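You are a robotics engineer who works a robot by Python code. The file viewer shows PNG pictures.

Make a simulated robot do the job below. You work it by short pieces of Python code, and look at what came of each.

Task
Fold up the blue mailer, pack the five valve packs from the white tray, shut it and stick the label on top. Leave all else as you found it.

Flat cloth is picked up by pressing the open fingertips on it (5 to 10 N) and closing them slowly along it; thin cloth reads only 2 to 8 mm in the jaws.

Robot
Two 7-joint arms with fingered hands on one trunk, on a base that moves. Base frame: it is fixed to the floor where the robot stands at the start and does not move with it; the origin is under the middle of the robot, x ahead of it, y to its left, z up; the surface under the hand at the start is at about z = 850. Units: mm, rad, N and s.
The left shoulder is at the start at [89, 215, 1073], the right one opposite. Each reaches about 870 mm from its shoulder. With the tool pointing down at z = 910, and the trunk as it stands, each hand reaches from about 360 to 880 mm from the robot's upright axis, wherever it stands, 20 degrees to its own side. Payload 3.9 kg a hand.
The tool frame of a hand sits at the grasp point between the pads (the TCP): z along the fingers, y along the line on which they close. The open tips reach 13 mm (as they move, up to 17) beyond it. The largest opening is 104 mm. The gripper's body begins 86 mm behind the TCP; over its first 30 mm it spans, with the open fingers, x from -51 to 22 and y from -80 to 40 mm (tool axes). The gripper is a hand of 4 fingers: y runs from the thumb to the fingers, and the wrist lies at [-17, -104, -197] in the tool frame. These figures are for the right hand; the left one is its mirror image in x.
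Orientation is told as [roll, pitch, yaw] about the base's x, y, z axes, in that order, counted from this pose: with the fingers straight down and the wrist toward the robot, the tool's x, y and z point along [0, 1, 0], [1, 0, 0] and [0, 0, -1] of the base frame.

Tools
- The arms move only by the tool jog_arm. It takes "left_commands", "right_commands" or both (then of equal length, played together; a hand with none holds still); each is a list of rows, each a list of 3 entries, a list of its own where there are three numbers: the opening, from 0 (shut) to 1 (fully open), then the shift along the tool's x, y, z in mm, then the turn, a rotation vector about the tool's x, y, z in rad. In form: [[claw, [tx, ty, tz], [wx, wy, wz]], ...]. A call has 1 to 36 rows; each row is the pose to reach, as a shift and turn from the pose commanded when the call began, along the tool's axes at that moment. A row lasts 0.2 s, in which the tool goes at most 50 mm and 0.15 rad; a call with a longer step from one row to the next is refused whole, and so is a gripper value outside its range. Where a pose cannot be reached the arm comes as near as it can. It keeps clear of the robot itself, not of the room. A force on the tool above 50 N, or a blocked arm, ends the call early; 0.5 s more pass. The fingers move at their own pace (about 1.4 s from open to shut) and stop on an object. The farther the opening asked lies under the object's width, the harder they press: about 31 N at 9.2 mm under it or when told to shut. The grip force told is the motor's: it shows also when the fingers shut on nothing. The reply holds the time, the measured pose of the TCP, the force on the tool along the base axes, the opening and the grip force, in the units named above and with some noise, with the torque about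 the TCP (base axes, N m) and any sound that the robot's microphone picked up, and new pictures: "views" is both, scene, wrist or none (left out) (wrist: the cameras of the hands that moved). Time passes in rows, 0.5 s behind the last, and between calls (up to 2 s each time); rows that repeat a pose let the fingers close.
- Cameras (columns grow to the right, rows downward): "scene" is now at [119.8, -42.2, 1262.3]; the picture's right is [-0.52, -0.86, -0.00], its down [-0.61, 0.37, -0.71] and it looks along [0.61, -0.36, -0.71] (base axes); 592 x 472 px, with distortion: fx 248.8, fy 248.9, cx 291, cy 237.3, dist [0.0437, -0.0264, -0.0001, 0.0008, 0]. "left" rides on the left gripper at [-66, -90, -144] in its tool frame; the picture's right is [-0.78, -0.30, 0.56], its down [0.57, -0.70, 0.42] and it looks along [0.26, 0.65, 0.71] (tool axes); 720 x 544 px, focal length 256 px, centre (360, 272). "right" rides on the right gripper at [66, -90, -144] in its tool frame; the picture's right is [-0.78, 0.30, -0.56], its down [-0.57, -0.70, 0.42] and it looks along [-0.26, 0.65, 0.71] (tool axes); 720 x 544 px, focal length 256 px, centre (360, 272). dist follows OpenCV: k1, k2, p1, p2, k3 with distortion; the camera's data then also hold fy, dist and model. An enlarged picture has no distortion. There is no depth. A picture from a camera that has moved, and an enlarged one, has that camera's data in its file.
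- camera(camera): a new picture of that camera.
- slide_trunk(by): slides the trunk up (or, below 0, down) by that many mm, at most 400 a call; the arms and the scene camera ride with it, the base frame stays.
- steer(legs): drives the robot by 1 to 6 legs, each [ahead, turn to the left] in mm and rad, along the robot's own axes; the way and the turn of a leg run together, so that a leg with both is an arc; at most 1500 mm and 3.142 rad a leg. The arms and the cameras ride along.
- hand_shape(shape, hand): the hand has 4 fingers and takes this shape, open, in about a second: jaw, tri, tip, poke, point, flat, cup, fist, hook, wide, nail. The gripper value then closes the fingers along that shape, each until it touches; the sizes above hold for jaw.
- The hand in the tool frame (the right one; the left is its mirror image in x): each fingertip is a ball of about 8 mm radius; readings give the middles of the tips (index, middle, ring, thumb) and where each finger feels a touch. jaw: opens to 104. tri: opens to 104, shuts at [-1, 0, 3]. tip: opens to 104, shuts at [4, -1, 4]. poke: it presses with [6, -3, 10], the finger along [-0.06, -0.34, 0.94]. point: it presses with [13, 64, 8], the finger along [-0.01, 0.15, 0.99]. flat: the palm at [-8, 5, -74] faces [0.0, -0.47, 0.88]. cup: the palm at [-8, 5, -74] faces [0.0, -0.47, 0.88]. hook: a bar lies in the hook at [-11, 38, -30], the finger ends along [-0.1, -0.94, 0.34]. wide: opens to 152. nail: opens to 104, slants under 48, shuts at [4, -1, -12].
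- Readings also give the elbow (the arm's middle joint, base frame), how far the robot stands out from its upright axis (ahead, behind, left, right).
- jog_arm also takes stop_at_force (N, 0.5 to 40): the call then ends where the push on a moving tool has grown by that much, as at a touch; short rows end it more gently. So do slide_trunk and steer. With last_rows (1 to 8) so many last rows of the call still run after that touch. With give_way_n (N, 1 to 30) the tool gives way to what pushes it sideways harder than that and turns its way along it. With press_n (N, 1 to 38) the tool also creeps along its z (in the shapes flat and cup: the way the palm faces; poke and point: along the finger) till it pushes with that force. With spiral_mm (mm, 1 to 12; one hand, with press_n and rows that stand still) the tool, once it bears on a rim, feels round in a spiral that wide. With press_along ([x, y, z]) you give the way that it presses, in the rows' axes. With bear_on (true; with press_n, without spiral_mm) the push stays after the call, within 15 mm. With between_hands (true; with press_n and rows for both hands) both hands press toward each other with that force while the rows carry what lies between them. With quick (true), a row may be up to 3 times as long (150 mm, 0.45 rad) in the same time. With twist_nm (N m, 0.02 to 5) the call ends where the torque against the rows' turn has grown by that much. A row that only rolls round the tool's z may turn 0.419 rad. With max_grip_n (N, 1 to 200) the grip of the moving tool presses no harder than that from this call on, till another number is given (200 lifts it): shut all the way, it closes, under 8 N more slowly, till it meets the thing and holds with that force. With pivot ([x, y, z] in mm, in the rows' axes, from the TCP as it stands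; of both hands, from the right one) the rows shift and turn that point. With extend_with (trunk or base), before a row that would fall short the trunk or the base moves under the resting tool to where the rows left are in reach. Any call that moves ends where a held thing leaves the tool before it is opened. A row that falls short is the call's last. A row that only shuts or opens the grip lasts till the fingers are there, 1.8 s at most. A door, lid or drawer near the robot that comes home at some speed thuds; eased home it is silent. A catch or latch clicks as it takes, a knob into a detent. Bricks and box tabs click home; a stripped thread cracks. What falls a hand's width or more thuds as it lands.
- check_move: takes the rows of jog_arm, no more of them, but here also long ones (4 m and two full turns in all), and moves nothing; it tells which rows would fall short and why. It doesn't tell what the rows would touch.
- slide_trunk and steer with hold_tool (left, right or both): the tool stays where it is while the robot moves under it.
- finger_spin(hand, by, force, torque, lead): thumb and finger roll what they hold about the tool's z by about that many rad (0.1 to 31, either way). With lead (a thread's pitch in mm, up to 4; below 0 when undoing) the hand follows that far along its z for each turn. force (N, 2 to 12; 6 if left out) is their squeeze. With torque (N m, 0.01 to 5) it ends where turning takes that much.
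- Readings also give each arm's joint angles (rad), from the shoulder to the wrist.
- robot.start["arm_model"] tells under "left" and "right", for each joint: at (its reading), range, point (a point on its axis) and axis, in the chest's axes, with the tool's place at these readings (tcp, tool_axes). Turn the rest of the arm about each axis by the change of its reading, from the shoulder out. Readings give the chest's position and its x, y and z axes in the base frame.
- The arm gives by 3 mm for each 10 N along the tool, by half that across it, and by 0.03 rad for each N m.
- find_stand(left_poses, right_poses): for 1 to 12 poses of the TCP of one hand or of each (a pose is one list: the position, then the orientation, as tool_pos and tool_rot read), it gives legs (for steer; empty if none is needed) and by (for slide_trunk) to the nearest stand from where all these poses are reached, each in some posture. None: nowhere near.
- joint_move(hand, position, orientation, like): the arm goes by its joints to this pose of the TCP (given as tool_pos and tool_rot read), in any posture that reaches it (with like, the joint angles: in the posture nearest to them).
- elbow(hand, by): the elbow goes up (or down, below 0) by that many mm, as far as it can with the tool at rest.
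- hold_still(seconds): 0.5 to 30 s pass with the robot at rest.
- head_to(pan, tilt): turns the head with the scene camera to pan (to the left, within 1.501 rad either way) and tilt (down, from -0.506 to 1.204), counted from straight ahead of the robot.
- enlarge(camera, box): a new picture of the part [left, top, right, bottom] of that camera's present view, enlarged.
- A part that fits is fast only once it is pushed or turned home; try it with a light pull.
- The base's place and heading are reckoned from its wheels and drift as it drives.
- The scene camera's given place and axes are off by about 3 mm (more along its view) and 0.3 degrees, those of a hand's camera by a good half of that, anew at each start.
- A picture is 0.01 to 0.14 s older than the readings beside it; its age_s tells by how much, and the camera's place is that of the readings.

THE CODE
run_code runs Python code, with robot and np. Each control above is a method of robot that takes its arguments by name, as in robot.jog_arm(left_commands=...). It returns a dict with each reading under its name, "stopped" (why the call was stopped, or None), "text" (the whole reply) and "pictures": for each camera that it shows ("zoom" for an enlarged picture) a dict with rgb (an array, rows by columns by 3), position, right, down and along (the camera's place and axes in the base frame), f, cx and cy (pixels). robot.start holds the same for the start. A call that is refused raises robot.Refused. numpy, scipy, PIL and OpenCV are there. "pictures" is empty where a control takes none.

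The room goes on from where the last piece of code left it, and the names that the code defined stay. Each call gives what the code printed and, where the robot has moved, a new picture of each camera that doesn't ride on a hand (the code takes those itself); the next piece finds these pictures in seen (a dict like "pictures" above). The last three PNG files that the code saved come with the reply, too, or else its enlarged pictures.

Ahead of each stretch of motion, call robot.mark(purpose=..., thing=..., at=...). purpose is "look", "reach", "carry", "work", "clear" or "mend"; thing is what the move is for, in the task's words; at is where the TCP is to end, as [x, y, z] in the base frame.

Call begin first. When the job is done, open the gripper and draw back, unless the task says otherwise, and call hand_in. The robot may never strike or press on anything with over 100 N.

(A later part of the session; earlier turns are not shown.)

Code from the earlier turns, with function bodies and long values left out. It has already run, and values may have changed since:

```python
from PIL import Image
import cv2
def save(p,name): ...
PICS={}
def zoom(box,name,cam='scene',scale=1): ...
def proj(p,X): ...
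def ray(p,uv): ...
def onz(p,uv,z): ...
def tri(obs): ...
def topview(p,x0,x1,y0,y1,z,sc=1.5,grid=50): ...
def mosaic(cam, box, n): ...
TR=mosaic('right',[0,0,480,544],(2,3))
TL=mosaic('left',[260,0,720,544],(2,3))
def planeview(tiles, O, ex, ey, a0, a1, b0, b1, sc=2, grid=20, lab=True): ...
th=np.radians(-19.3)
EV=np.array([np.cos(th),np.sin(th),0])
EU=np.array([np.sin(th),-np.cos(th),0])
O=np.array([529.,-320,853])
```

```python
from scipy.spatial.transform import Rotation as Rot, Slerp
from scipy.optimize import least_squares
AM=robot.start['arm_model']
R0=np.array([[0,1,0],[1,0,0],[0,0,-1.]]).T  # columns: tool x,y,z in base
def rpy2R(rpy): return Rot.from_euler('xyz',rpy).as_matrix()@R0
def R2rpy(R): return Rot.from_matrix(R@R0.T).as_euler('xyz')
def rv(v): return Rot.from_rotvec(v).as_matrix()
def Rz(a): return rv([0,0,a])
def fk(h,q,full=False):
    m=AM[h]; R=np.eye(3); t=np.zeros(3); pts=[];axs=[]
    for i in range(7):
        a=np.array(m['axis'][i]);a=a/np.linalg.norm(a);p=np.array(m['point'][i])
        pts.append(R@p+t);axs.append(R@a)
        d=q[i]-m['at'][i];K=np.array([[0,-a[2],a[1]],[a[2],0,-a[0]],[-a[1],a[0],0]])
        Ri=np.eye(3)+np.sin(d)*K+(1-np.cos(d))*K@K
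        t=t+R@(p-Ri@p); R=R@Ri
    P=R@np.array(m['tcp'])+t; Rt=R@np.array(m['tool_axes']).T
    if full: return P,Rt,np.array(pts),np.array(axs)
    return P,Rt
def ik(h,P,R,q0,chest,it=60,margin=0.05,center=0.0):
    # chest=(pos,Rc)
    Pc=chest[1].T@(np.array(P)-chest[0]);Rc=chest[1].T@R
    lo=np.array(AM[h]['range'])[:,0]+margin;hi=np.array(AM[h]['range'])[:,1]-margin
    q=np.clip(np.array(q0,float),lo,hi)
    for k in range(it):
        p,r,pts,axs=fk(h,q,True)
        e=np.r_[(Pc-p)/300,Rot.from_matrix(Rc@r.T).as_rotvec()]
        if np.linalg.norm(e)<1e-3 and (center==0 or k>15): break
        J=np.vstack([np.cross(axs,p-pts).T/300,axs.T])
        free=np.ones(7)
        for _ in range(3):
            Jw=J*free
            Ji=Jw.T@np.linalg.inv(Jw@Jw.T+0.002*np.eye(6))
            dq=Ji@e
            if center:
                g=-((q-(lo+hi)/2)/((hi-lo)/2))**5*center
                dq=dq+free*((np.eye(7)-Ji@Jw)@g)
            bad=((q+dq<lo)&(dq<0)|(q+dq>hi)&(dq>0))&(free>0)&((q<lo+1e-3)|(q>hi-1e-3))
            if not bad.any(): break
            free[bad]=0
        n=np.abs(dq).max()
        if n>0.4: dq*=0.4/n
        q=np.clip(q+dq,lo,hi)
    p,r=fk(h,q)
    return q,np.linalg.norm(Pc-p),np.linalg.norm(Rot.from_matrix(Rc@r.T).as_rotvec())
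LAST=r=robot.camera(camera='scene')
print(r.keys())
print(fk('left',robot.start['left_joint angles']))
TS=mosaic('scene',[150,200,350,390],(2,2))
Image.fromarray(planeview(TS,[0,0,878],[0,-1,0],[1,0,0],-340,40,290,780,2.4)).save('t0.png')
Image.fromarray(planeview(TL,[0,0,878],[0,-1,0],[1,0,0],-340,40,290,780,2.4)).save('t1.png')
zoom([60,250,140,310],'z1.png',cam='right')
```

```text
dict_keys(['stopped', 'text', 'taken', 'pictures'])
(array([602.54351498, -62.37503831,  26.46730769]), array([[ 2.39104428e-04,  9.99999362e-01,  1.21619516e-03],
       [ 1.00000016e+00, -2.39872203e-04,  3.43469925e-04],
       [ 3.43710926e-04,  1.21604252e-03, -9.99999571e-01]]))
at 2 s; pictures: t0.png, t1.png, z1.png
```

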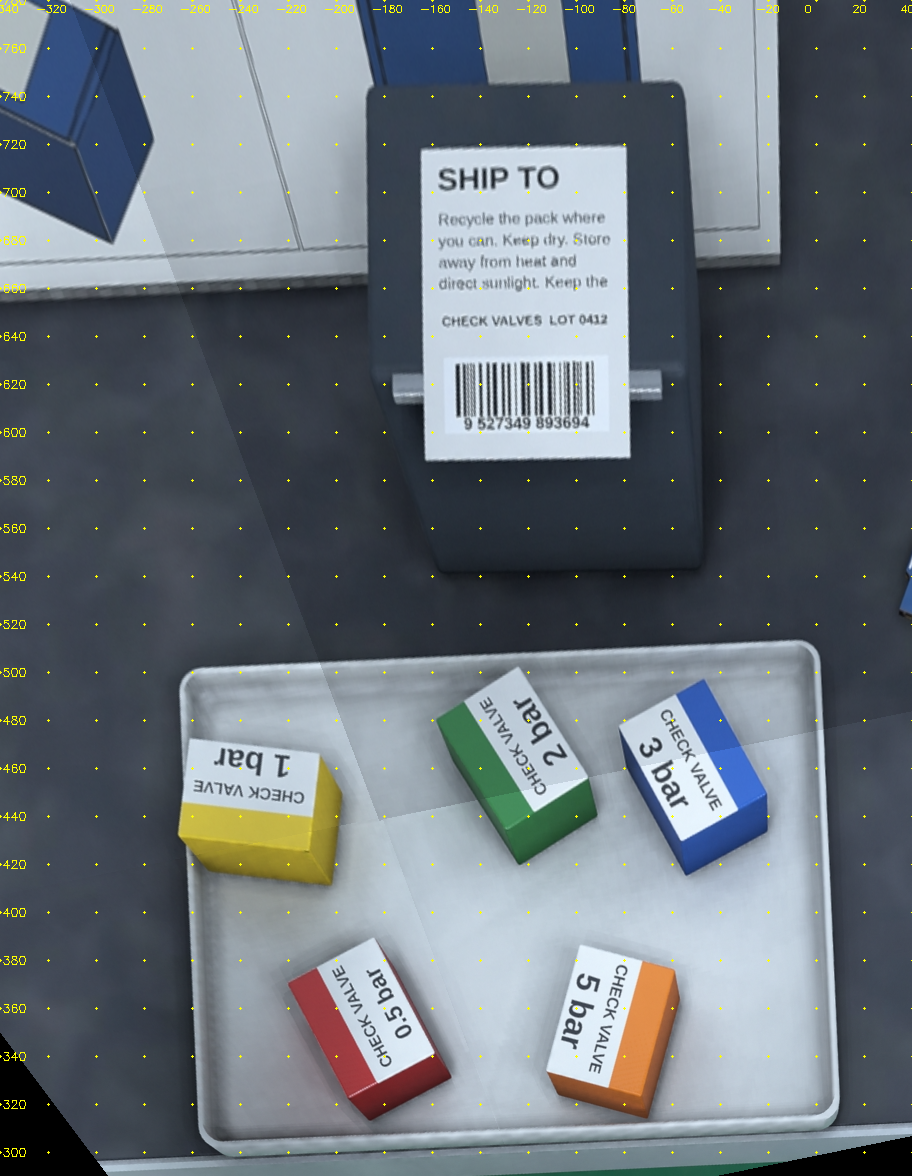

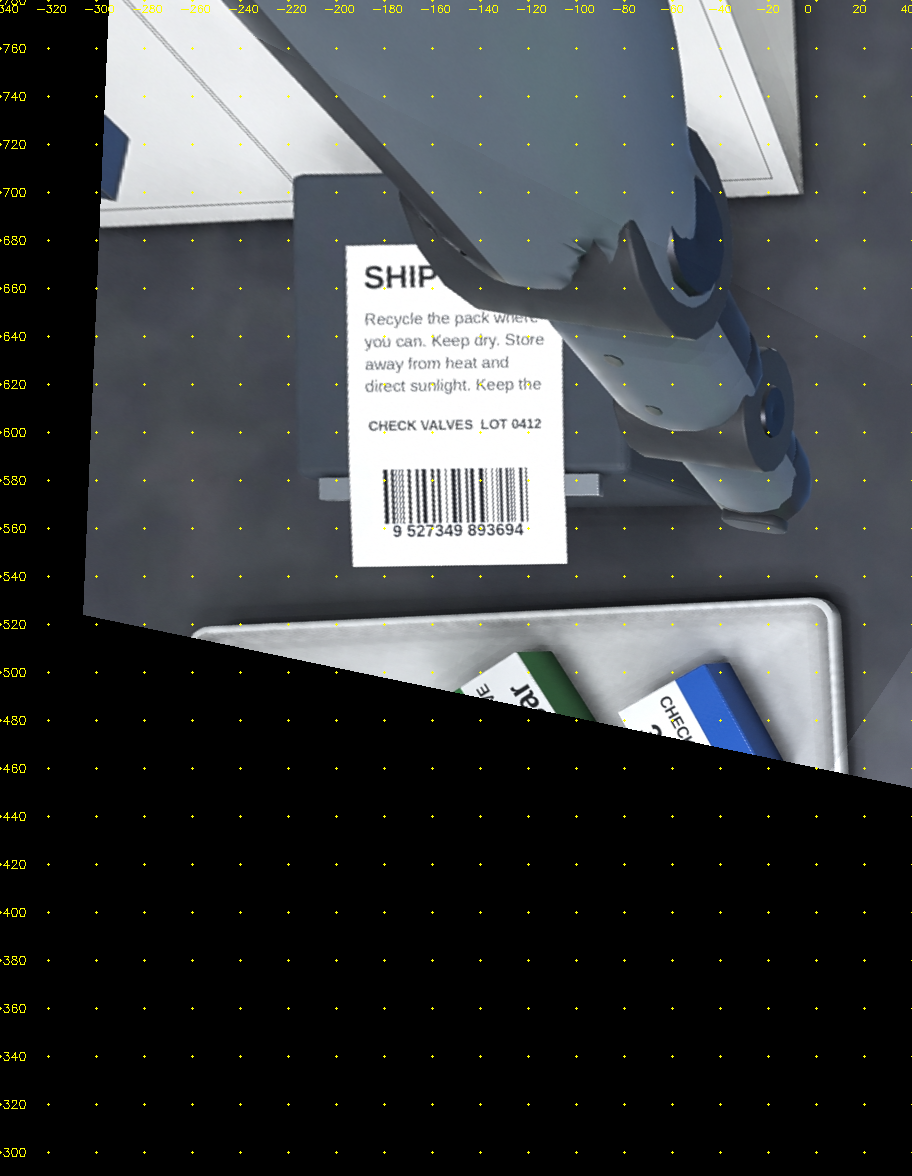

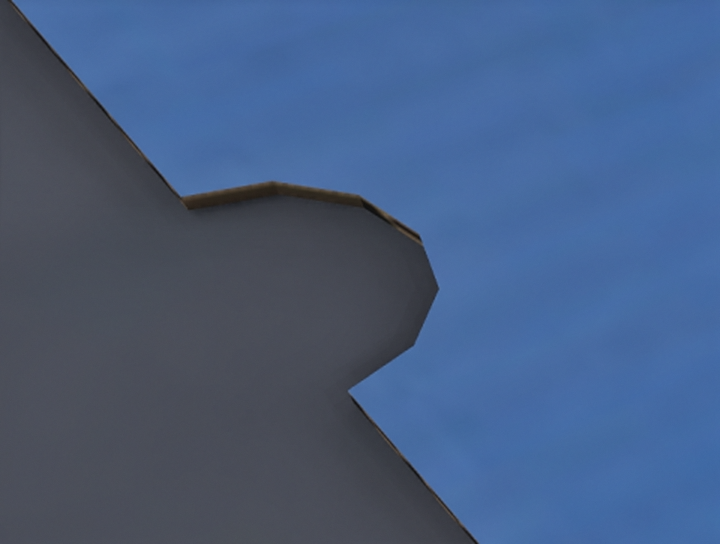

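```python
s0=PICS['s0'];r0=PICS['right0'];l0=PICS['left0'];s1=PICS['s1']
print('cab back left top',tri([(s0,(320,97)),(r0,(503,182))]))
print('table front right',tri([(s0,(440,213)),(r0,(412,490))]))
print('table back right',tri([(s0,(305,135)),(r0,(442,199))]), onz(l0,(633,14),850))
print('oil top',tri([(s0,(356,37)),(r0,(627,164))]))
for z in (930,950,970): print(z,onz(s0,(320,97),z),onz(s0,(385,124),z),onz(s0,(432,72),z))
for uv in [(81,345),(190,221),(340,204),(540,216),(590,430)]: print(uv,onz(s1,uv,850))
im=Image.fromarray(s0['rgb']).crop((280,20,592,380)).resize((936,1080),Image.LANCZOS);im.save('z1.png')
```

```text
cab back left top (array([ 956.76554225, -674.50857954,  967.85073133]), [2.7667845520068703, 2.766784552006823])
table front right (array([ 356.29680607, -643.34829281,  839.7284419 ]), [1.899025046142589, 1.8990250461425449])
table back right (array([ 959.58355033, -614.4166734 ,  838.81696433]), [3.168552493316322, 3.168552493316448]) [ 948.23853928 -602.09765446  850.        ]
oil top (array([ 902.2486152 , -761.46723419, 1141.58405703]), [2.381316828761141, 2.381316828761221])
930 [1056.07012468 -748.47429215  930.        ] [ 704.18816975 -765.45449529  930.        ] [ 1080.52160427 -1494.42956356   930.        ]
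950 [ 999.71922943 -705.96605909  950.        ] [ 669.01584536 -721.92428191  950.        ] [ 1022.69905812 -1407.02483509   950.        ]
970 [ 943.36833417 -663.45782604  970.        ] [ 633.84352096 -678.39406853  970.        ] [  964.87651197 -1319.62010662   970.        ]
(81, 345) [297.70747303 431.3076352  850.        ]
(190, 221) [701.18297261 448.78877226 850.        ]
(340, 204) [899.49813475   2.941427   850.        ]
(540, 216) [ 943.93156081 -606.48215218  850.        ]
(590, 430) [ 325.52430502 -374.40156569  850.        ]
at 2 s; pictures: z1.png
```

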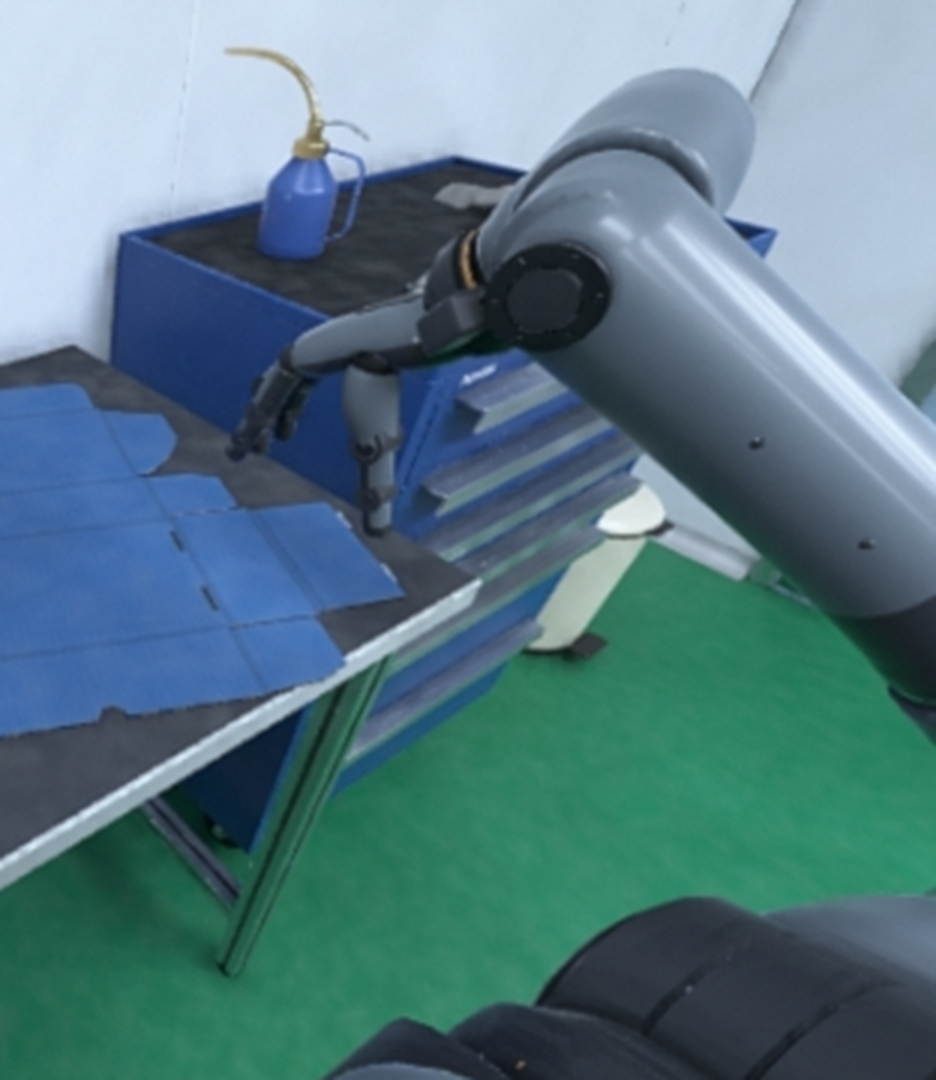

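```python
class BF:  # box frame
    def __init__(s,x,y,th,z=850.):
        s.O=np.array([x,y,z]);s.th=th
        s.M=np.array([[np.sin(th),-np.cos(th),0],[np.cos(th),np.sin(th),0],[0,0,1]]).T
    def p(s,q): return s.O+s.M@np.array(q,float)
    def inv(s,P): return (np.array(P,float)-s.O)@s.M
    def R(s,Rb): return s.M@Rb
def ori(yaw,pitch=0,roll=0):
    # in box axes (u,v,w): yaw 0: tool y=+v,z=down,x=-u. yaw + = to the left. pitch + : fingers (z) tilt toward tool +y. roll +: z tilts toward tool +x
    B=np.array([[-1,0,0],[0,1,0],[0,0,-1.]]).T
    return Rz(np.radians(yaw))@B@rv([-np.radians(pitch),0,0])@rv([0,np.radians(roll),0])
o=O+2*EU+1*EV
BX=BF(o[0],o[1],np.radians(-19.5))
print(BX.O, ori(0,30), ori(90))
QN={'right':np.array([0.3,0.6,0.9,1.9,1.2,-1.2,0.6]),'left':np.array([0.3,0.6,-0.9,1.9,-1.2,1.2,-0.6])}
def marg(h,q):
    rg=np.array(AM[h]['range']);return np.minimum(q-rg[:,0],rg[:,1]-q).min()
def test(h,pb,Rb,chest,q0=None,B=None):
    B=B or BX
    q=QN[h].copy() if q0 is None else q0
    q,ep,er=ik(h,B.p(pb),B.R(Rb),q,chest,it=120,center=0.3)
    el=chest[0]+chest[1]@fk(h,q,True)[2][3]
    return q,ep,er,el
keys=[('left',(-80,0,10),ori(-90,20)),('left',(-80,0,10),ori(-60,20)),('right',(60,-130,8),ori(0,15)),('right',(60,-40,70),ori(0,0)),('right',(255,-40,8),ori(90,15)),('right',(170,200,8),ori(90,15)),('right',(100,90,70),ori(90,45)),('right',(115,0,30),ori(90,0)),('right',(115,0,30),ori(-90,0)),('right',(270,-40,30),ori(-90,-50)),('left',(-255,0,8),ori(-90,15)),('left',(-115,0,30),ori(-90,0)),('right',(0,90,290),ori(0,20)),('left',(-130,77,200),ori(-90,70))]
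for (x,y,hd,dz) in [(72,-35,-0.45,0),(72,-35,-0.45,120),(30,-140,-0.34,120)]:
    ch=(np.array([x,y,1047.5+dz]),Rz(hd))
    print('---',x,y,hd,dz)
    for h,pb,Rb in keys:
        q,ep,er,el=test(h,pb,Rb,ch)
        print(h,pb,np.round(q,2),round(ep),round(er,2),'m',round(marg(h,q),2),np.round(el))
```

```text
[ 529.28277217 -322.2181163   850.        ] [[-1.         0.         0.       ]
 [ 0.         0.8660254  0.5      ]
 [ 0.         0.5       -0.8660254]] [[-2.22044605e-16 -1.00000000e+00  0.00000000e+00]
 [-1.00000000e+00  2.22044605e-16  0.00000000e+00]
 [ 0.00000000e+00  0.00000000e+00 -1.00000000e+00]]
--- 72 -35 -0.45 0
left (-80, 0, 10) [ 1.06  1.11 -1.18  1.67 -0.8   0.76  1.98] 0 0.0 m 0.85 [ 516.  229. 1022.]
left (-80, 0, 10) [ 1.48  1.32 -1.74  2.23  0.48 -0.26  1.13] 0 0.0 m 0.28 [ 504.  251. 1113.]
right (60, -130, 8) [-0.18 -0.35 -0.6   2.46 -0.6  -1.55 -0.04] 31 0.06 m 0.05 [  71. -154.  781.]
right (60, -40, 70) [ 0.8   1.07 -0.62  2.41  0.89 -1.64  1.13] 0 0.0 m 0.11 [ 112. -546.  980.]
right (255, -40, 8) [ 0.56  1.14 -0.2   1.51  2.12 -1.7  -1.26] 0 0.0 m 0.31 [  57. -549.  969.]
right (170, 200, 8) [ 1.48  0.47 -0.41  0.14  1.57 -1.76 -1.66] 66 0.06 m 0.11 [ 303. -428. 1079.]
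right (100, 90, 70) [ 0.93  0.56 -0.02  0.99  1.99 -1.74 -1.21] 0 0.0 m 0.27 [ 223. -478.  941.]
right (115, 0, 30) [ 0.85  1.02 -0.5   1.75  1.85 -1.55 -0.87] 0 0.0 m 0.45 [ 132. -542.  983.]
right (115, 0, 30) [ 0.65 -0.35  0.04  1.57 -1.08 -1.96  1.21] 40 0.12 m 0.05 [ 248. -236.  842.]
right (270, -40, 30) [ 0.66  1.5  -0.5   1.83  1.81 -1.61  1.97] 0 0.0 m 0.4 [  15. -559. 1055.]
left (-255, 0, 8) [ 0.78  1.44 -0.94  1.68 -0.69  1.04  1.73] 0 0.0 m 0.84 [ 462.  320. 1043.]
left (-115, 0, 30) [ 1.27  1.11 -1.2   1.63 -1.09  1.04  2.31] 0 0.0 m 0.69 [ 525.  209. 1066.]
right (0, 90, 290) [ 1.52  0.95 -0.87  1.91  0.94 -1.5   1.1 ] 0 0.0 m 0.5 [ 215. -509. 1119.]
left (-130, 77, 200) [ 0.81  0.98 -0.76  1.46  0.01  0.97  1.39] 0 0.0 m 1.04 [501. 228. 962.]
--- 72 -35 -0.45 120
left (-80, 0, 10) [ 0.86  0.96 -1.19  1.52 -0.84  0.69  1.76] 0 0.0 m 0.99 [ 503.  217. 1075.]
left (-80, 0, 10) [ 1.03  1.14 -1.57  2.01  0.08 -0.23  1.22] 0 0.0 m 0.5 [ 507.  244. 1129.]
right (60, -130, 8) [-0.4   0.38 -0.63  2.46 -0.37 -1.12  0.55] 0 0.0 m 0.05 [ -88. -302.  907.]
right (60, -40, 70) [ 0.3   0.56 -0.54  2.29  0.27 -1.66  0.74] 0 0.0 m 0.22 [  83. -437.  935.]
right (255, -40, 8) [ 0.46  0.97 -0.24  1.4   1.93 -1.65 -1.45] 0 0.0 m 0.36 [  64. -527. 1036.]
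right (170, 200, 8) [ 1.29  0.43 -0.43  0.22  1.59 -1.64 -1.75] 81 0.06 m 0.18 [ 297. -430. 1137.]
right (100, 90, 70) [ 0.94  0.45 -0.01  0.67  1.84 -1.79 -1.53] 0 0.0 m 0.22 [ 240. -456. 1050.]
right (115, 0, 30) [ 0.64  0.85 -0.49  1.7   1.62 -1.49 -1.01] 0 0.0 m 0.51 [ 122. -516. 1033.]
right (115, 0, 30) [ 0.47 -0.35 -0.06  1.49 -0.98 -1.96  1.43] 1 0.0 m 0.05 [ 213. -225.  936.]
right (270, -40, 30) [ 0.4   1.24 -0.4   1.79  1.51 -1.55  1.91] 0 0.0 m 0.45 [  16. -547. 1088.]
left (-255, 0, 8) [ 0.63  1.28 -1.    1.55 -0.75  0.94  1.55] 0 0.0 m 0.96 [ 463.  307. 1106.]
left (-115, 0, 30) [ 1.07  1.01 -1.24  1.56 -1.21  0.9   2.2 ] 0 0.0 m 0.8 [ 522.  204. 1126.]
right (0, 90, 290) [ 1.09  0.77 -0.74  2.03  0.55 -1.54  1.05] 0 0.0 m 0.47 [ 218. -503. 1112.]
left (-130, 77, 200) [ 0.69  0.86 -0.82  1.33 -0.03  1.09  1.21] 0 0.0 m 0.92 [ 484.  217. 1034.]
--- 30 -140 -0.34 120
left (-80, 0, 10) [ 0.8   0.99 -1.09  1.43 -0.8   0.92  1.6 ] 0 0.0 m 1.08 [ 422.  172. 1071.]
left (-80, 0, 10) [ 1.01  1.26 -1.55  1.86 -0.41  0.14  1.64] 0 0.0 m 0.65 [ 418.  211. 1145.]
right (60, -130, 8) [-0.19  0.41 -0.93  2.36 -0.63 -1.36  0.92] 0 0.0 m 0.16 [ -47. -447.  895.]
right (60, -40, 70) [ 0.31  0.25 -0.65  2.2  -0.05 -1.8   0.76] 0 0.0 m 0.21 [ 116. -458.  904.]
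right (255, -40, 8) [ 0.23  0.9  -0.09  1.75  1.81 -1.52 -1.2 ] 0 0.0 m 0.49 [  31. -610.  998.]
right (170, 200, 8) [ 1.31  0.37 -0.4   0.14  1.59 -1.53 -1.7 ] 44 0.03 m 0.11 [ 304. -493. 1140.]
right (100, 90, 70) [ 0.67  0.41 -0.01  1.15  1.83 -1.57 -1.31] 0 0.0 m 0.44 [ 195. -530.  985.]
right (115, 0, 30) [ 0.59  0.79 -0.5   1.85  1.47 -1.42 -0.77] 0 0.0 m 0.59 [ 131. -599. 1013.]
right (115, 0, 30) [ 0.4  -0.35 -0.2   1.47 -0.93 -1.96  1.64] 30 0.1 m 0.05 [ 176. -307.  928.]
right (270, -40, 30) [ 0.25  1.25 -0.33  2.05  1.45 -1.51  2.21] 0 0.0 m 0.46 [   5. -651. 1079.]
left (-255, 0, 8) [ 0.7   1.22 -1.01  1.29 -0.71  1.2   1.37] 0 0.0 m 0.81 [ 394.  228. 1102.]
left (-115, 0, 30) [ 0.99  1.07 -1.15  1.49 -1.12  1.03  1.95] 0 0.0 m 0.97 [ 440.  168. 1121.]
right (0, 90, 290) [ 1.2   0.64 -0.85  1.95  0.47 -1.67  1.2 ] 0 0.0 m 0.34 [ 262. -556. 1124.]
left (-130, 77, 200) [ 0.8   0.85 -0.9   1.08  0.01  1.37  1.25] 0 0.0 m 0.64 [ 429.  139. 1054.]
at 2 s; pictures: none, as the robot has not moved
```

```python
robot.mark(purpose='look',thing='free room to the right before turning to the mailer',at=[412,-444,977])
r=robot.head_to(pan=-1.3,tilt=0.8)
```

```text
at 4 s; pictures: scene
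```

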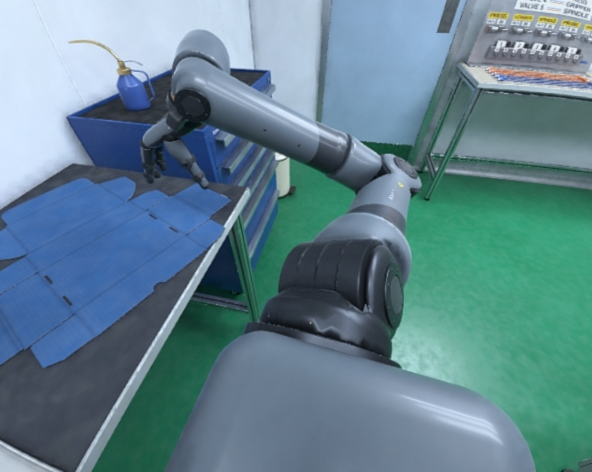

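```python
ST={}
def upd(r):
    for k,v in r.items():
        if k not in('pictures','text'): ST[k]=v
    return r
def brief(r,hands=('left','right')):
    print('t',r.get('clock'),'stopped:',r['stopped'])
    known=('clock','left_','right_','trunk travel','robot x','stands out','chest ','head pan')
    for line in r['text'].split('\n'):
        if not line.startswith(known): print('  >',line)
    for h in hands:
        if h+'_tool_pos' not in r: continue
        print(' ',h,'box',np.round(BX.inv(r[h+'_tool_pos']),1),'F',np.round(np.array(r[h+'_force'])@BX.M,1),'open',r[h+'_opening'],'grip',r[h+'_finger_force'],'q',np.round(r[h+'_joint angles'],2))
        for k in r:
            if k.startswith(h+'_') and k[len(h)+1:] not in('tool_pos','tool_rot','force','torque','opening','finger_force','shape','fingertips','joint angles','elbow'): print('    ',k,r[k])
robot.mark(purpose='reach',thing='blue mailer',at=[570,-380,1200])
upd(robot.head_to(pan=0.0,tilt=0.85))
r=upd(robot.slide_trunk(by=130))
r=upd(robot.steer(legs=[[0,-0.5],[80,0]]))
print(r['text'])
```

```text
clock: 10.5
left_tool_pos: [569.9, -380.5, 1203.9]
left_tool_rot: [0.003, 0.0, -0.498]
left_force: [0.5, 0.6, 0.5]
left_torque: [0.0, 0.0, -0.02]
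left_opening: 103.6
left_finger_force: 0.1
left_shape: jaw
left_fingertips: [[-11.5, 58.5, 2.8], [10.8, 59.5, 4.1], [34.5, 59.9, 0.7], [0.2, -60.3, 1.1]]
left_joint angles: [1.89, 0.642, -1.183, 1.213, -1.803, 1.524, -2.169]
left_elbow: [501.3, 16.1, 1317.2]
right_tool_pos: [220.1, -623.8, 1108.3]
right_tool_rot: [0.002, 0.0, -0.495]
right_force: [0.3, 0.9, -0.3]
right_torque: [-0.01, 0.03, -0.01]
right_opening: 103.8
right_finger_force: 0.0
right_shape: jaw
right_fingertips: [[12.0, 58.8, 2.7], [-11.3, 59.9, 4.1], [-35.1, 59.8, 0.1], [0.4, -59.7, 1.6]]
right_joint angles: [-0.506, 1.274, 0.949, 2.309, 1.452, -1.463, 0.384]
right_elbow: [-164.0, -485.1, 1128.6]
trunk travel left (down, up): [-630.0, 310.0]
robot x, y, heading: [68.9, -40.9, -0.501]
stands out: [680.0, 243.0, 324.0, 568.0]
chest position: [69.8, -38.0, 1177.4]
chest axes: [[0.8788, -0.4772, 0.0007], [0.4772, 0.8788, -0.0001], [-0.0006, 0.0004, 1.0]]
head pan, tilt: [0.0, 0.85]
at 11 s; pictures: scene
```

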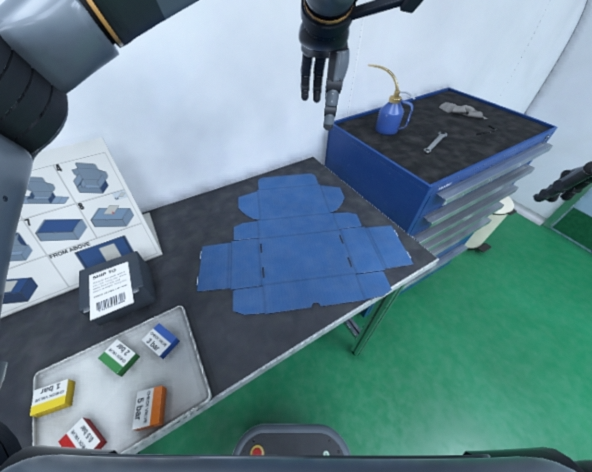

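```python
r=upd(robot.hand_shape(shape='nail',hand='right'))
print(r['right_fingertips'],r['right_opening'])
TS=mosaic('scene',[180,160,430,330],(2,2))
TL=mosaic('left',[120,180,720,544],(3,2))
def boxview(tiles,w=3,rng=(-310,310,-170,400),sc=1.8,B=None,grid=20):
    B=B or BX
    return planeview(tiles,B.p([0,0,w]),B.M[:,0],B.M[:,1],*rng,sc,grid)
Image.fromarray(boxview(TS)).save('t0.png')
Image.fromarray(boxview(TL)).save('t1.png')
save(robot.camera(camera='right')['pictures']['right'],'t2.png')
```

```text
[[12.4, 57.6, 3.1], [-10.3, -2.7, -41.5], [-29.9, -7.7, -48.4], [0.4, -59.7, 1.6]] 98.1
at 11 s; pictures: scene, t0.png, t1.png, t2.png
```

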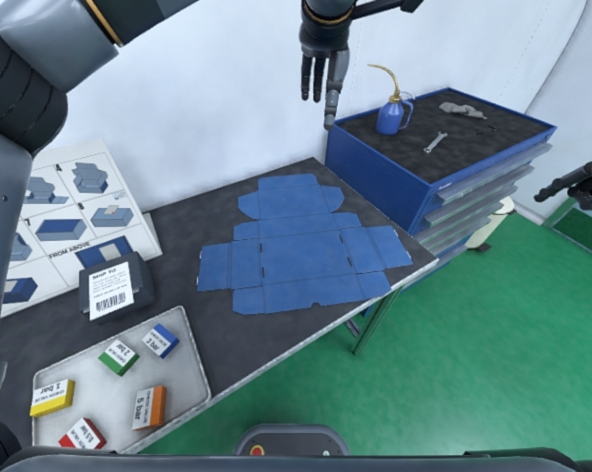

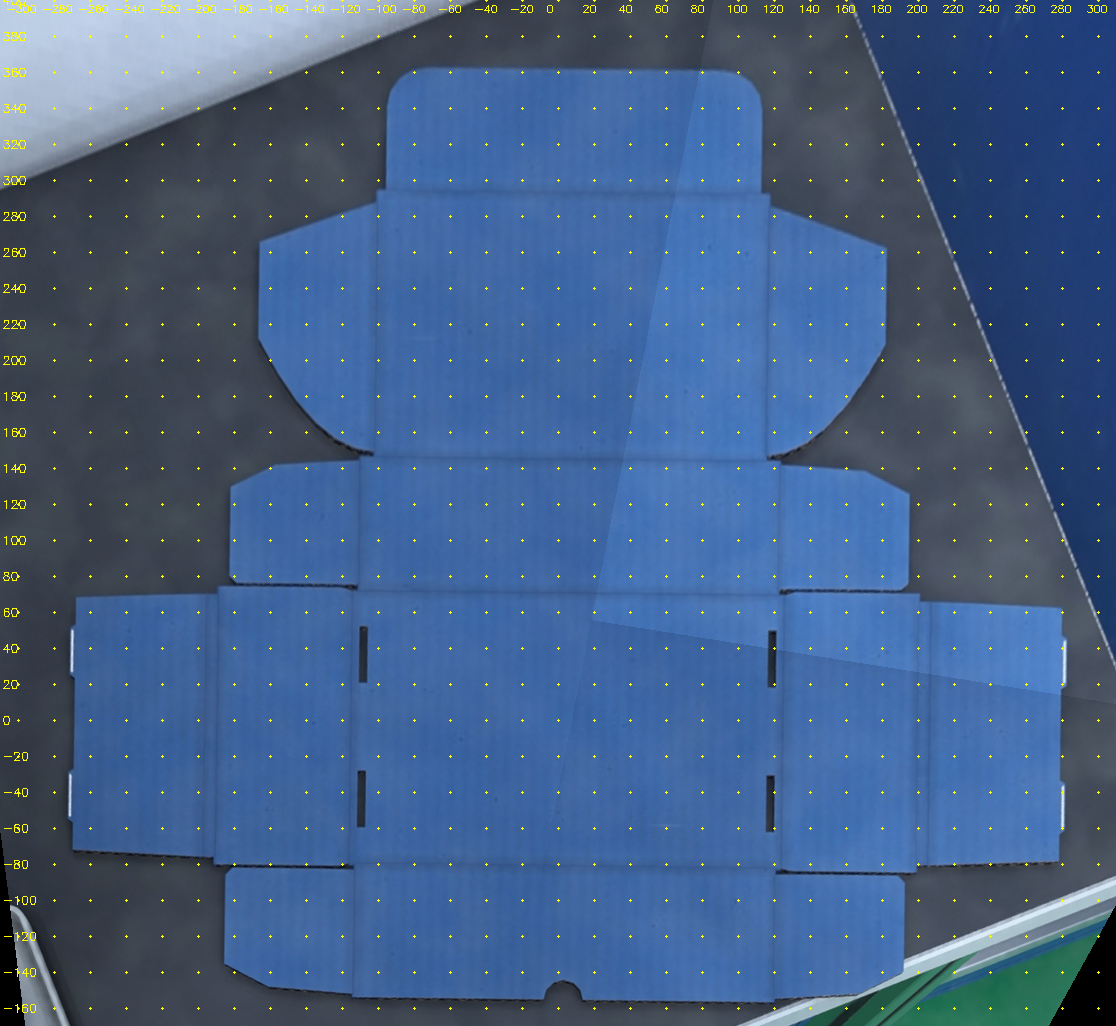

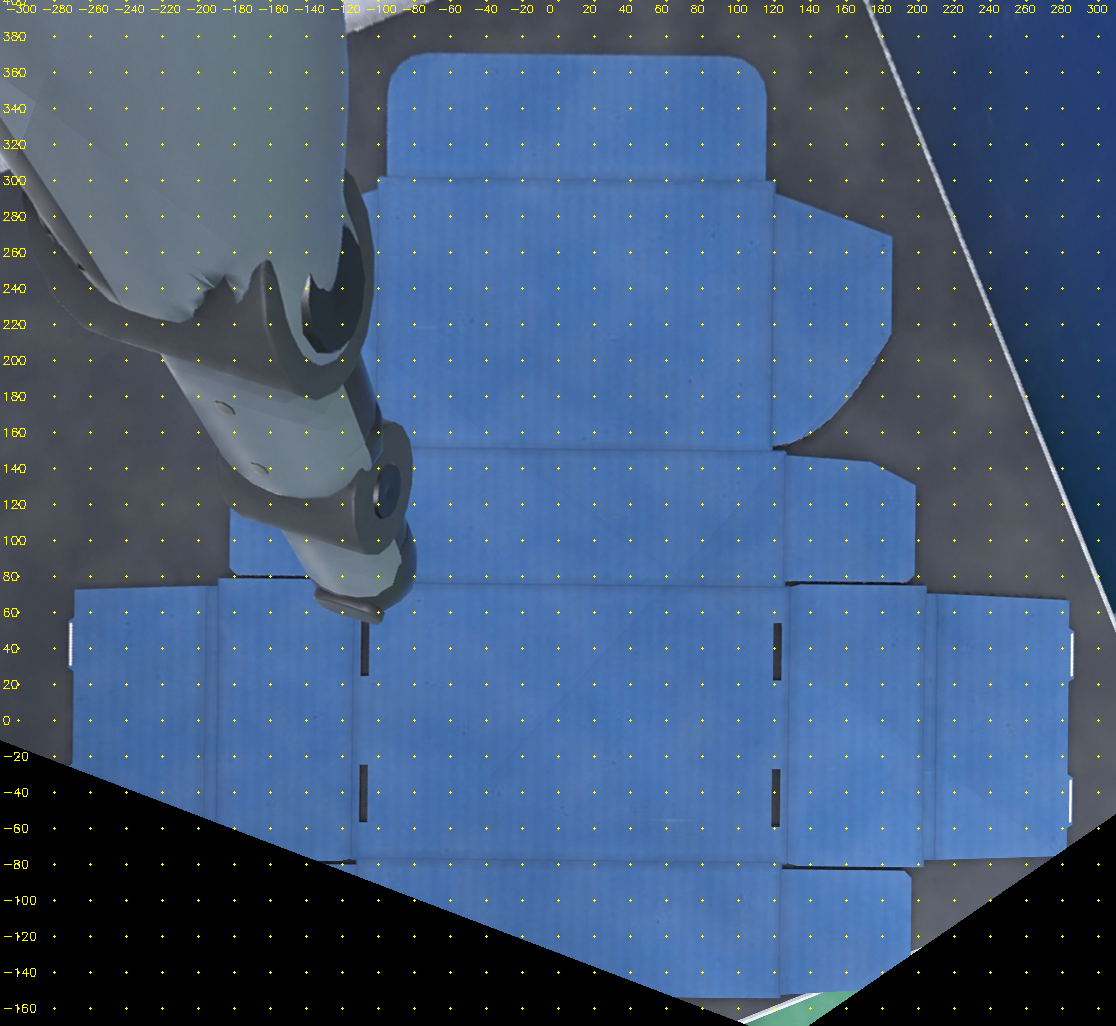

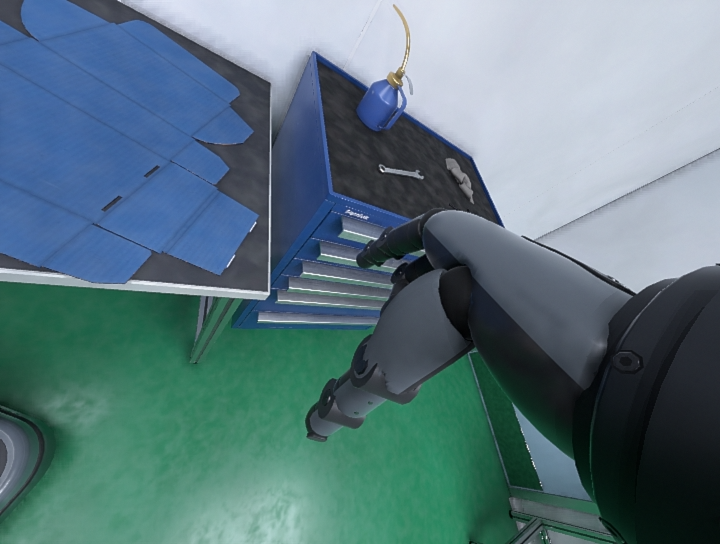

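```python
o=BX.p([6.3,-1.3,0]);BX=BF(o[0],o[1],BX.th-np.radians(0.45))
print(BX.O,np.degrees(BX.th))
pz1=zoom([528,160,592,215],'z1.png',scale=1.6)
pz2=zoom([305,95,355,135],'z2.png',scale=1.6)
pz3=zoom([370,385,440,445],'z3.png',cam='left',scale=1.3)
print(pz1['rgb'].shape,pz2['rgb'].shape,pz3['rgb'].shape)
```

```text
[ 525.95435501 -327.72280877  850.        ] -19.95
(476, 592, 3) (476, 592, 3) (544, 720, 3)
at 11 s; pictures: z1.png, z2.png, z3.png
```

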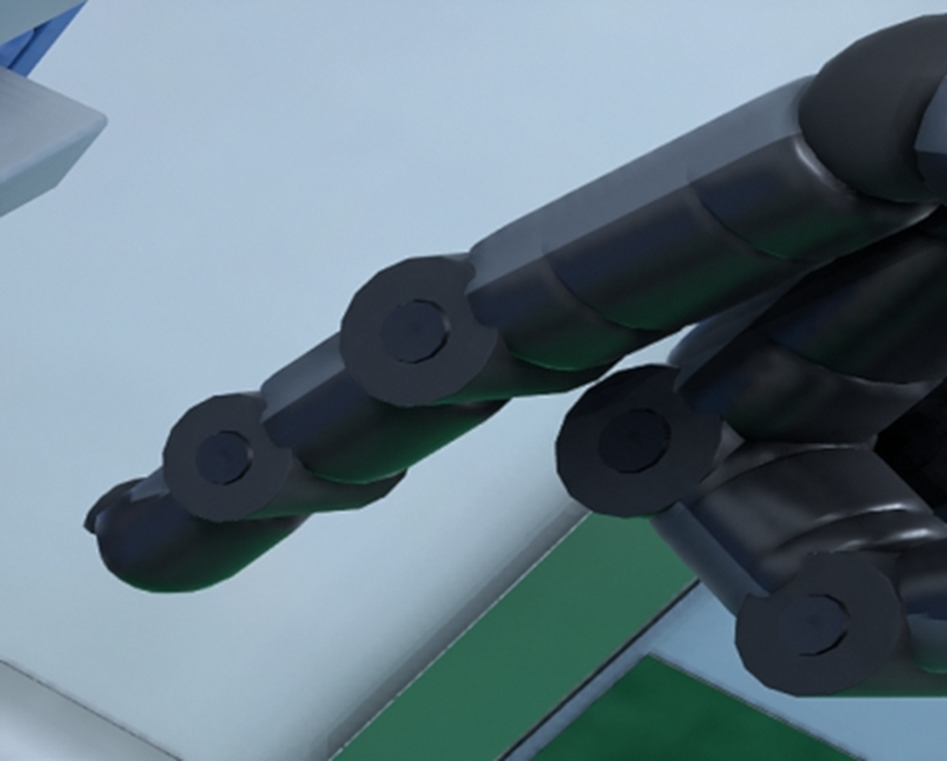

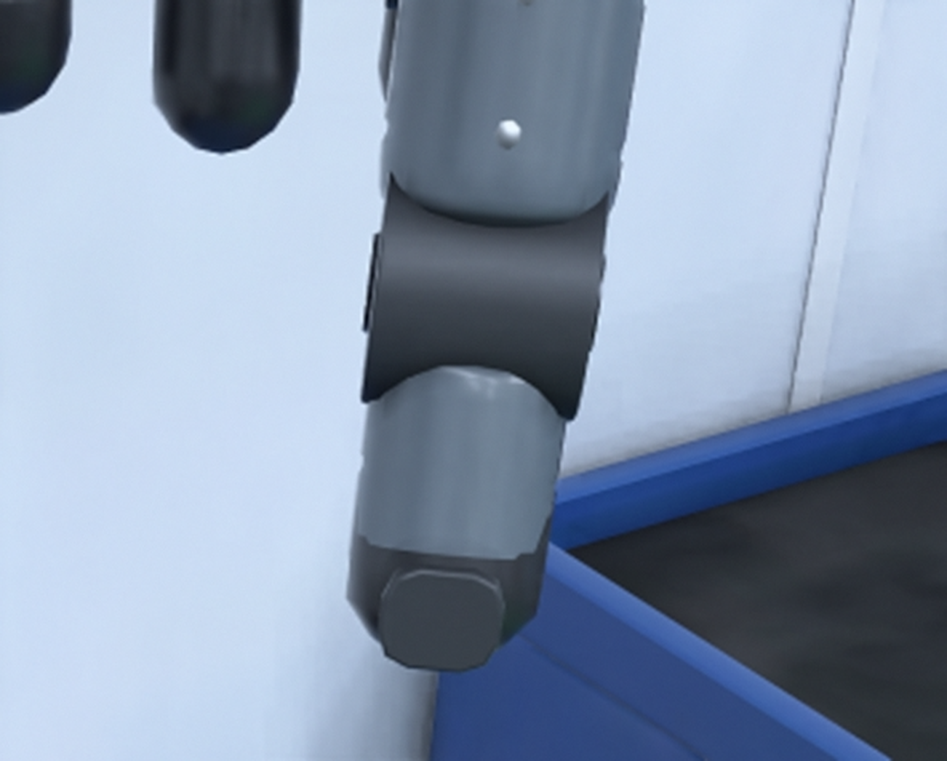

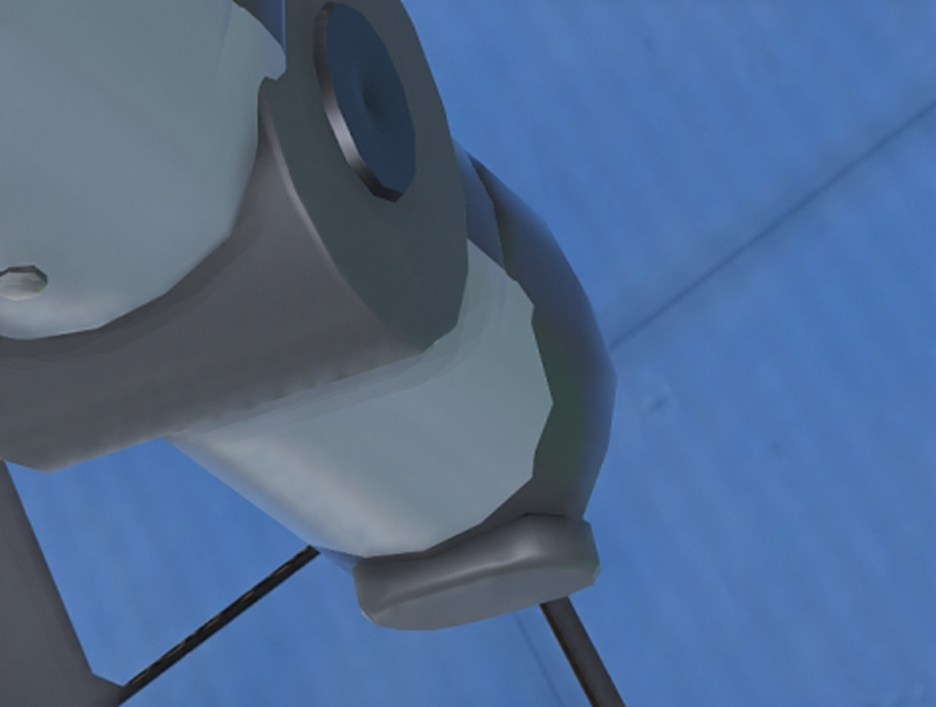

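```python
from scipy.interpolate import PchipInterpolator, CubicSpline
G={'left':1.0,'right':1.0}; CMD={}
def meas(h): return np.array(ST[h+'_tool_pos'],float),rpy2R(ST[h+'_tool_rot'])
def cur(h):
    P,R=meas(h)
    if h in CMD and CMD[h] is not None:
        F=np.linalg.norm(ST[h+'_force'])
        if F>3 and np.linalg.norm(CMD[h][0]-P)<2+0.4*F: return CMD[h]
    return P,R
def chest(): return (np.array(ST['chest position'],float),np.array(ST['chest axes'],float).T)
def W(pb,Rb,g=None,pt=None):
    # waypoint in box frame; pt = tool point that is to be at pb
    R=BX.R(Rb);P=BX.p(pb)
    if pt is not None: P=P-R@np.array(pt,float)
    return (P,R,g)
def curve(h,wps,smooth=True):
    P0,R_0=cur(h); Ps=[P0];Rs=[R_0];gs=[G[h]]
    for P,R,g in wps:
        Ps.append(np.array(P,float));Rs.append(R);gs.append(gs[-1] if g is None else g)
    Ps=np.array(Ps);qs=Rot.from_matrix(np.array(Rs)).as_quat()
    for i in range(1,len(qs)):
        if qs[i]@qs[i-1]<0: qs[i]*=-1
    d=[max(np.linalg.norm(Ps[i+1]-Ps[i])/50,Rot.from_matrix(Rs[i].T@Rs[i+1]).magnitude()/0.15,abs(gs[i+1]-gs[i])*5,0.02) for i in range(len(Ps)-1)]
    s=np.r_[0,np.cumsum(d)]
    Y=np.c_[BX.inv(Ps),qs,gs]
    f=PchipInterpolator(s,Y) if smooth and len(s)>2 else (lambda t: np.stack([np.interp(t,s,Y[:,k]) for k in range(8)],-1))
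    t=np.linspace(0,s[-1],400);y=f(t)
    Rr=Rot.from_quat(y[:,3:7])
    c=np.maximum.reduce([np.linalg.norm(np.diff(y[:,:3],axis=0),axis=1)/50,(Rr[:-1].inv()*Rr[1:]).magnitude()/0.15,np.abs(np.diff(y[:,7]))*5,np.full(399,1e-6)])
    c=np.r_[0,np.cumsum(c)]
    def at(fr):
        yy=f(np.interp(fr*c[-1],c,t)); return BX.p(yy[:3]),Rot.from_quat(yy[3:7]).as_matrix(),float(np.clip(yy[7],0,1))
    return at,c[-1]
def prof(n):
    k=np.arange(n);v=np.minimum(1,np.minimum((k+1)/3,(n-k)/3.5));c=np.cumsum(v);return c/c[-1],1/c[-1]
def plan(left=None,right=None,speed=0.8,n=None,smooth=True):
    cs={h:curve(h,w,smooth) for h,w in(('left',left),('right',right)) if w}
    L=max(c[1] for c in cs.values())
    if n is None:
        n=1
        while prof(n)[1]*L>speed: n+=1
    fr=prof(n)[0]
    return {h:[c[0](x) for x in fr] for h,c in cs.items()}
def torows(h,poses,ref=None):
    P0,R_0=ref or cur(h)
    return [[round(float(g),4),[round(float(x),2) for x in R_0.T@(P-P0)],[round(float(x),5) for x in Rot.from_matrix(R_0.T@R).as_rotvec()]] for P,R,g in poses]
def check(pl):
    kw={h+'_commands':torows(h,p)[-36:] for h,p in pl.items()}
    print('rows',[len(p) for p in pl.values()]);print(robot.check_move(**kw)['text'])
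def run(pl,hold=0,quiet=False,**kw):
    pl={h:list(p)+[p[-1]]*hold for h,p in pl.items()}
    n=len(next(iter(pl.values())));ref={h:cur(h) for h in pl}
    k=int(np.ceil(n/36));m=int(np.ceil(n/k))
    for i in range(0,n,m):
        r=upd(robot.jog_arm(**{h+'_commands':torows(h,p[i:i+m],ref[h]) for h,p in pl.items()},**kw))
        for h,p in pl.items():
            e=p[i:i+m][-1];ref[h]=(e[0],e[1]);G[h]=e[2]
            CMD[h]=None if (r['stopped'] or 'press_n' in kw or 'give_way_n' in kw) else ref[h]
        if r['stopped']: break
    if not quiet: brief(r,tuple(pl.keys()) if len(pl)==2 else ('left','right'))
    return r
def mark(purpose,thing,P): robot.mark(purpose=purpose,thing=thing,at=[round(float(x),1) for x in P])
def tips(h):
    P,R=meas(h);return BX.inv(P+np.array(ST[h+'_fingertips'])@R.T)
Lw=[W((-60,10,150),ori(-60),0.3),W((-75,5,24),ori(-80),0.25)]
Rw=[W((170,-170,150),ori(20),0.5),W((65,-166,28),ori(25),0.38,pt=(0,-26,-4))]
pl=plan(Lw,Rw);check(pl)
for h in pl:
    q=np.array(ST[h+'_joint angles'])
    for P,R,g in pl[h]: q,ep,er=ik(h,P,R,q,chest())
    print(h,np.round(q,2),ep,er,chest()[0]+chest()[1]@fk(h,q,True)[2][3])
```

```text
rows [13, 13]
left hand would fall short: row 9, 10, 11, 12, 13 (row 9: joint 7 at its end (1 is at the shoulder); short by 35.0 mm and 0.122 rad; another posture of the arm reaches the last pose; with extend_with the robot looks for a place from which the rows are in reach)
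right hand would fall short: row 5, 6, 7, 8, 9, 10, 11, 12, 13 (row 5: joint 1, 4 at its end (1 is at the shoulder); short by 35.0 mm and 0.07 rad; another posture of the arm reaches the last pose; with extend_with the robot looks for a place from which the rows are in reach)
left fingertips at the last pose, as now bent (base frame): [[534.0, -315.0, 871.0], [556.0, -320.0, 870.0], [580.0, -324.0, 874.0], [566.0, -200.0, 873.0]]
right fingertips at the last pose, as now bent (base frame): [[430.0, -313.0, 871.0], [372.0, -341.0, 915.0], [369.0, -360.0, 923.0], [314.0, -335.0, 873.0]]
left [ 2.15  0.54 -2.52  1.63 -2.49 -0.38 -1.71] 0.0014997796125144937 4.40812205431665e-06 [ 474.1111691    -3.06276081 1354.56772171]
right [-1.1   2.52  0.54  2.39  0.09 -0.45  1.9 ] 0.7020206200261699 0.0005302285674281585 [  74.14767008 -511.00643965 1313.10953385]
at 11 s; pictures: scene
```

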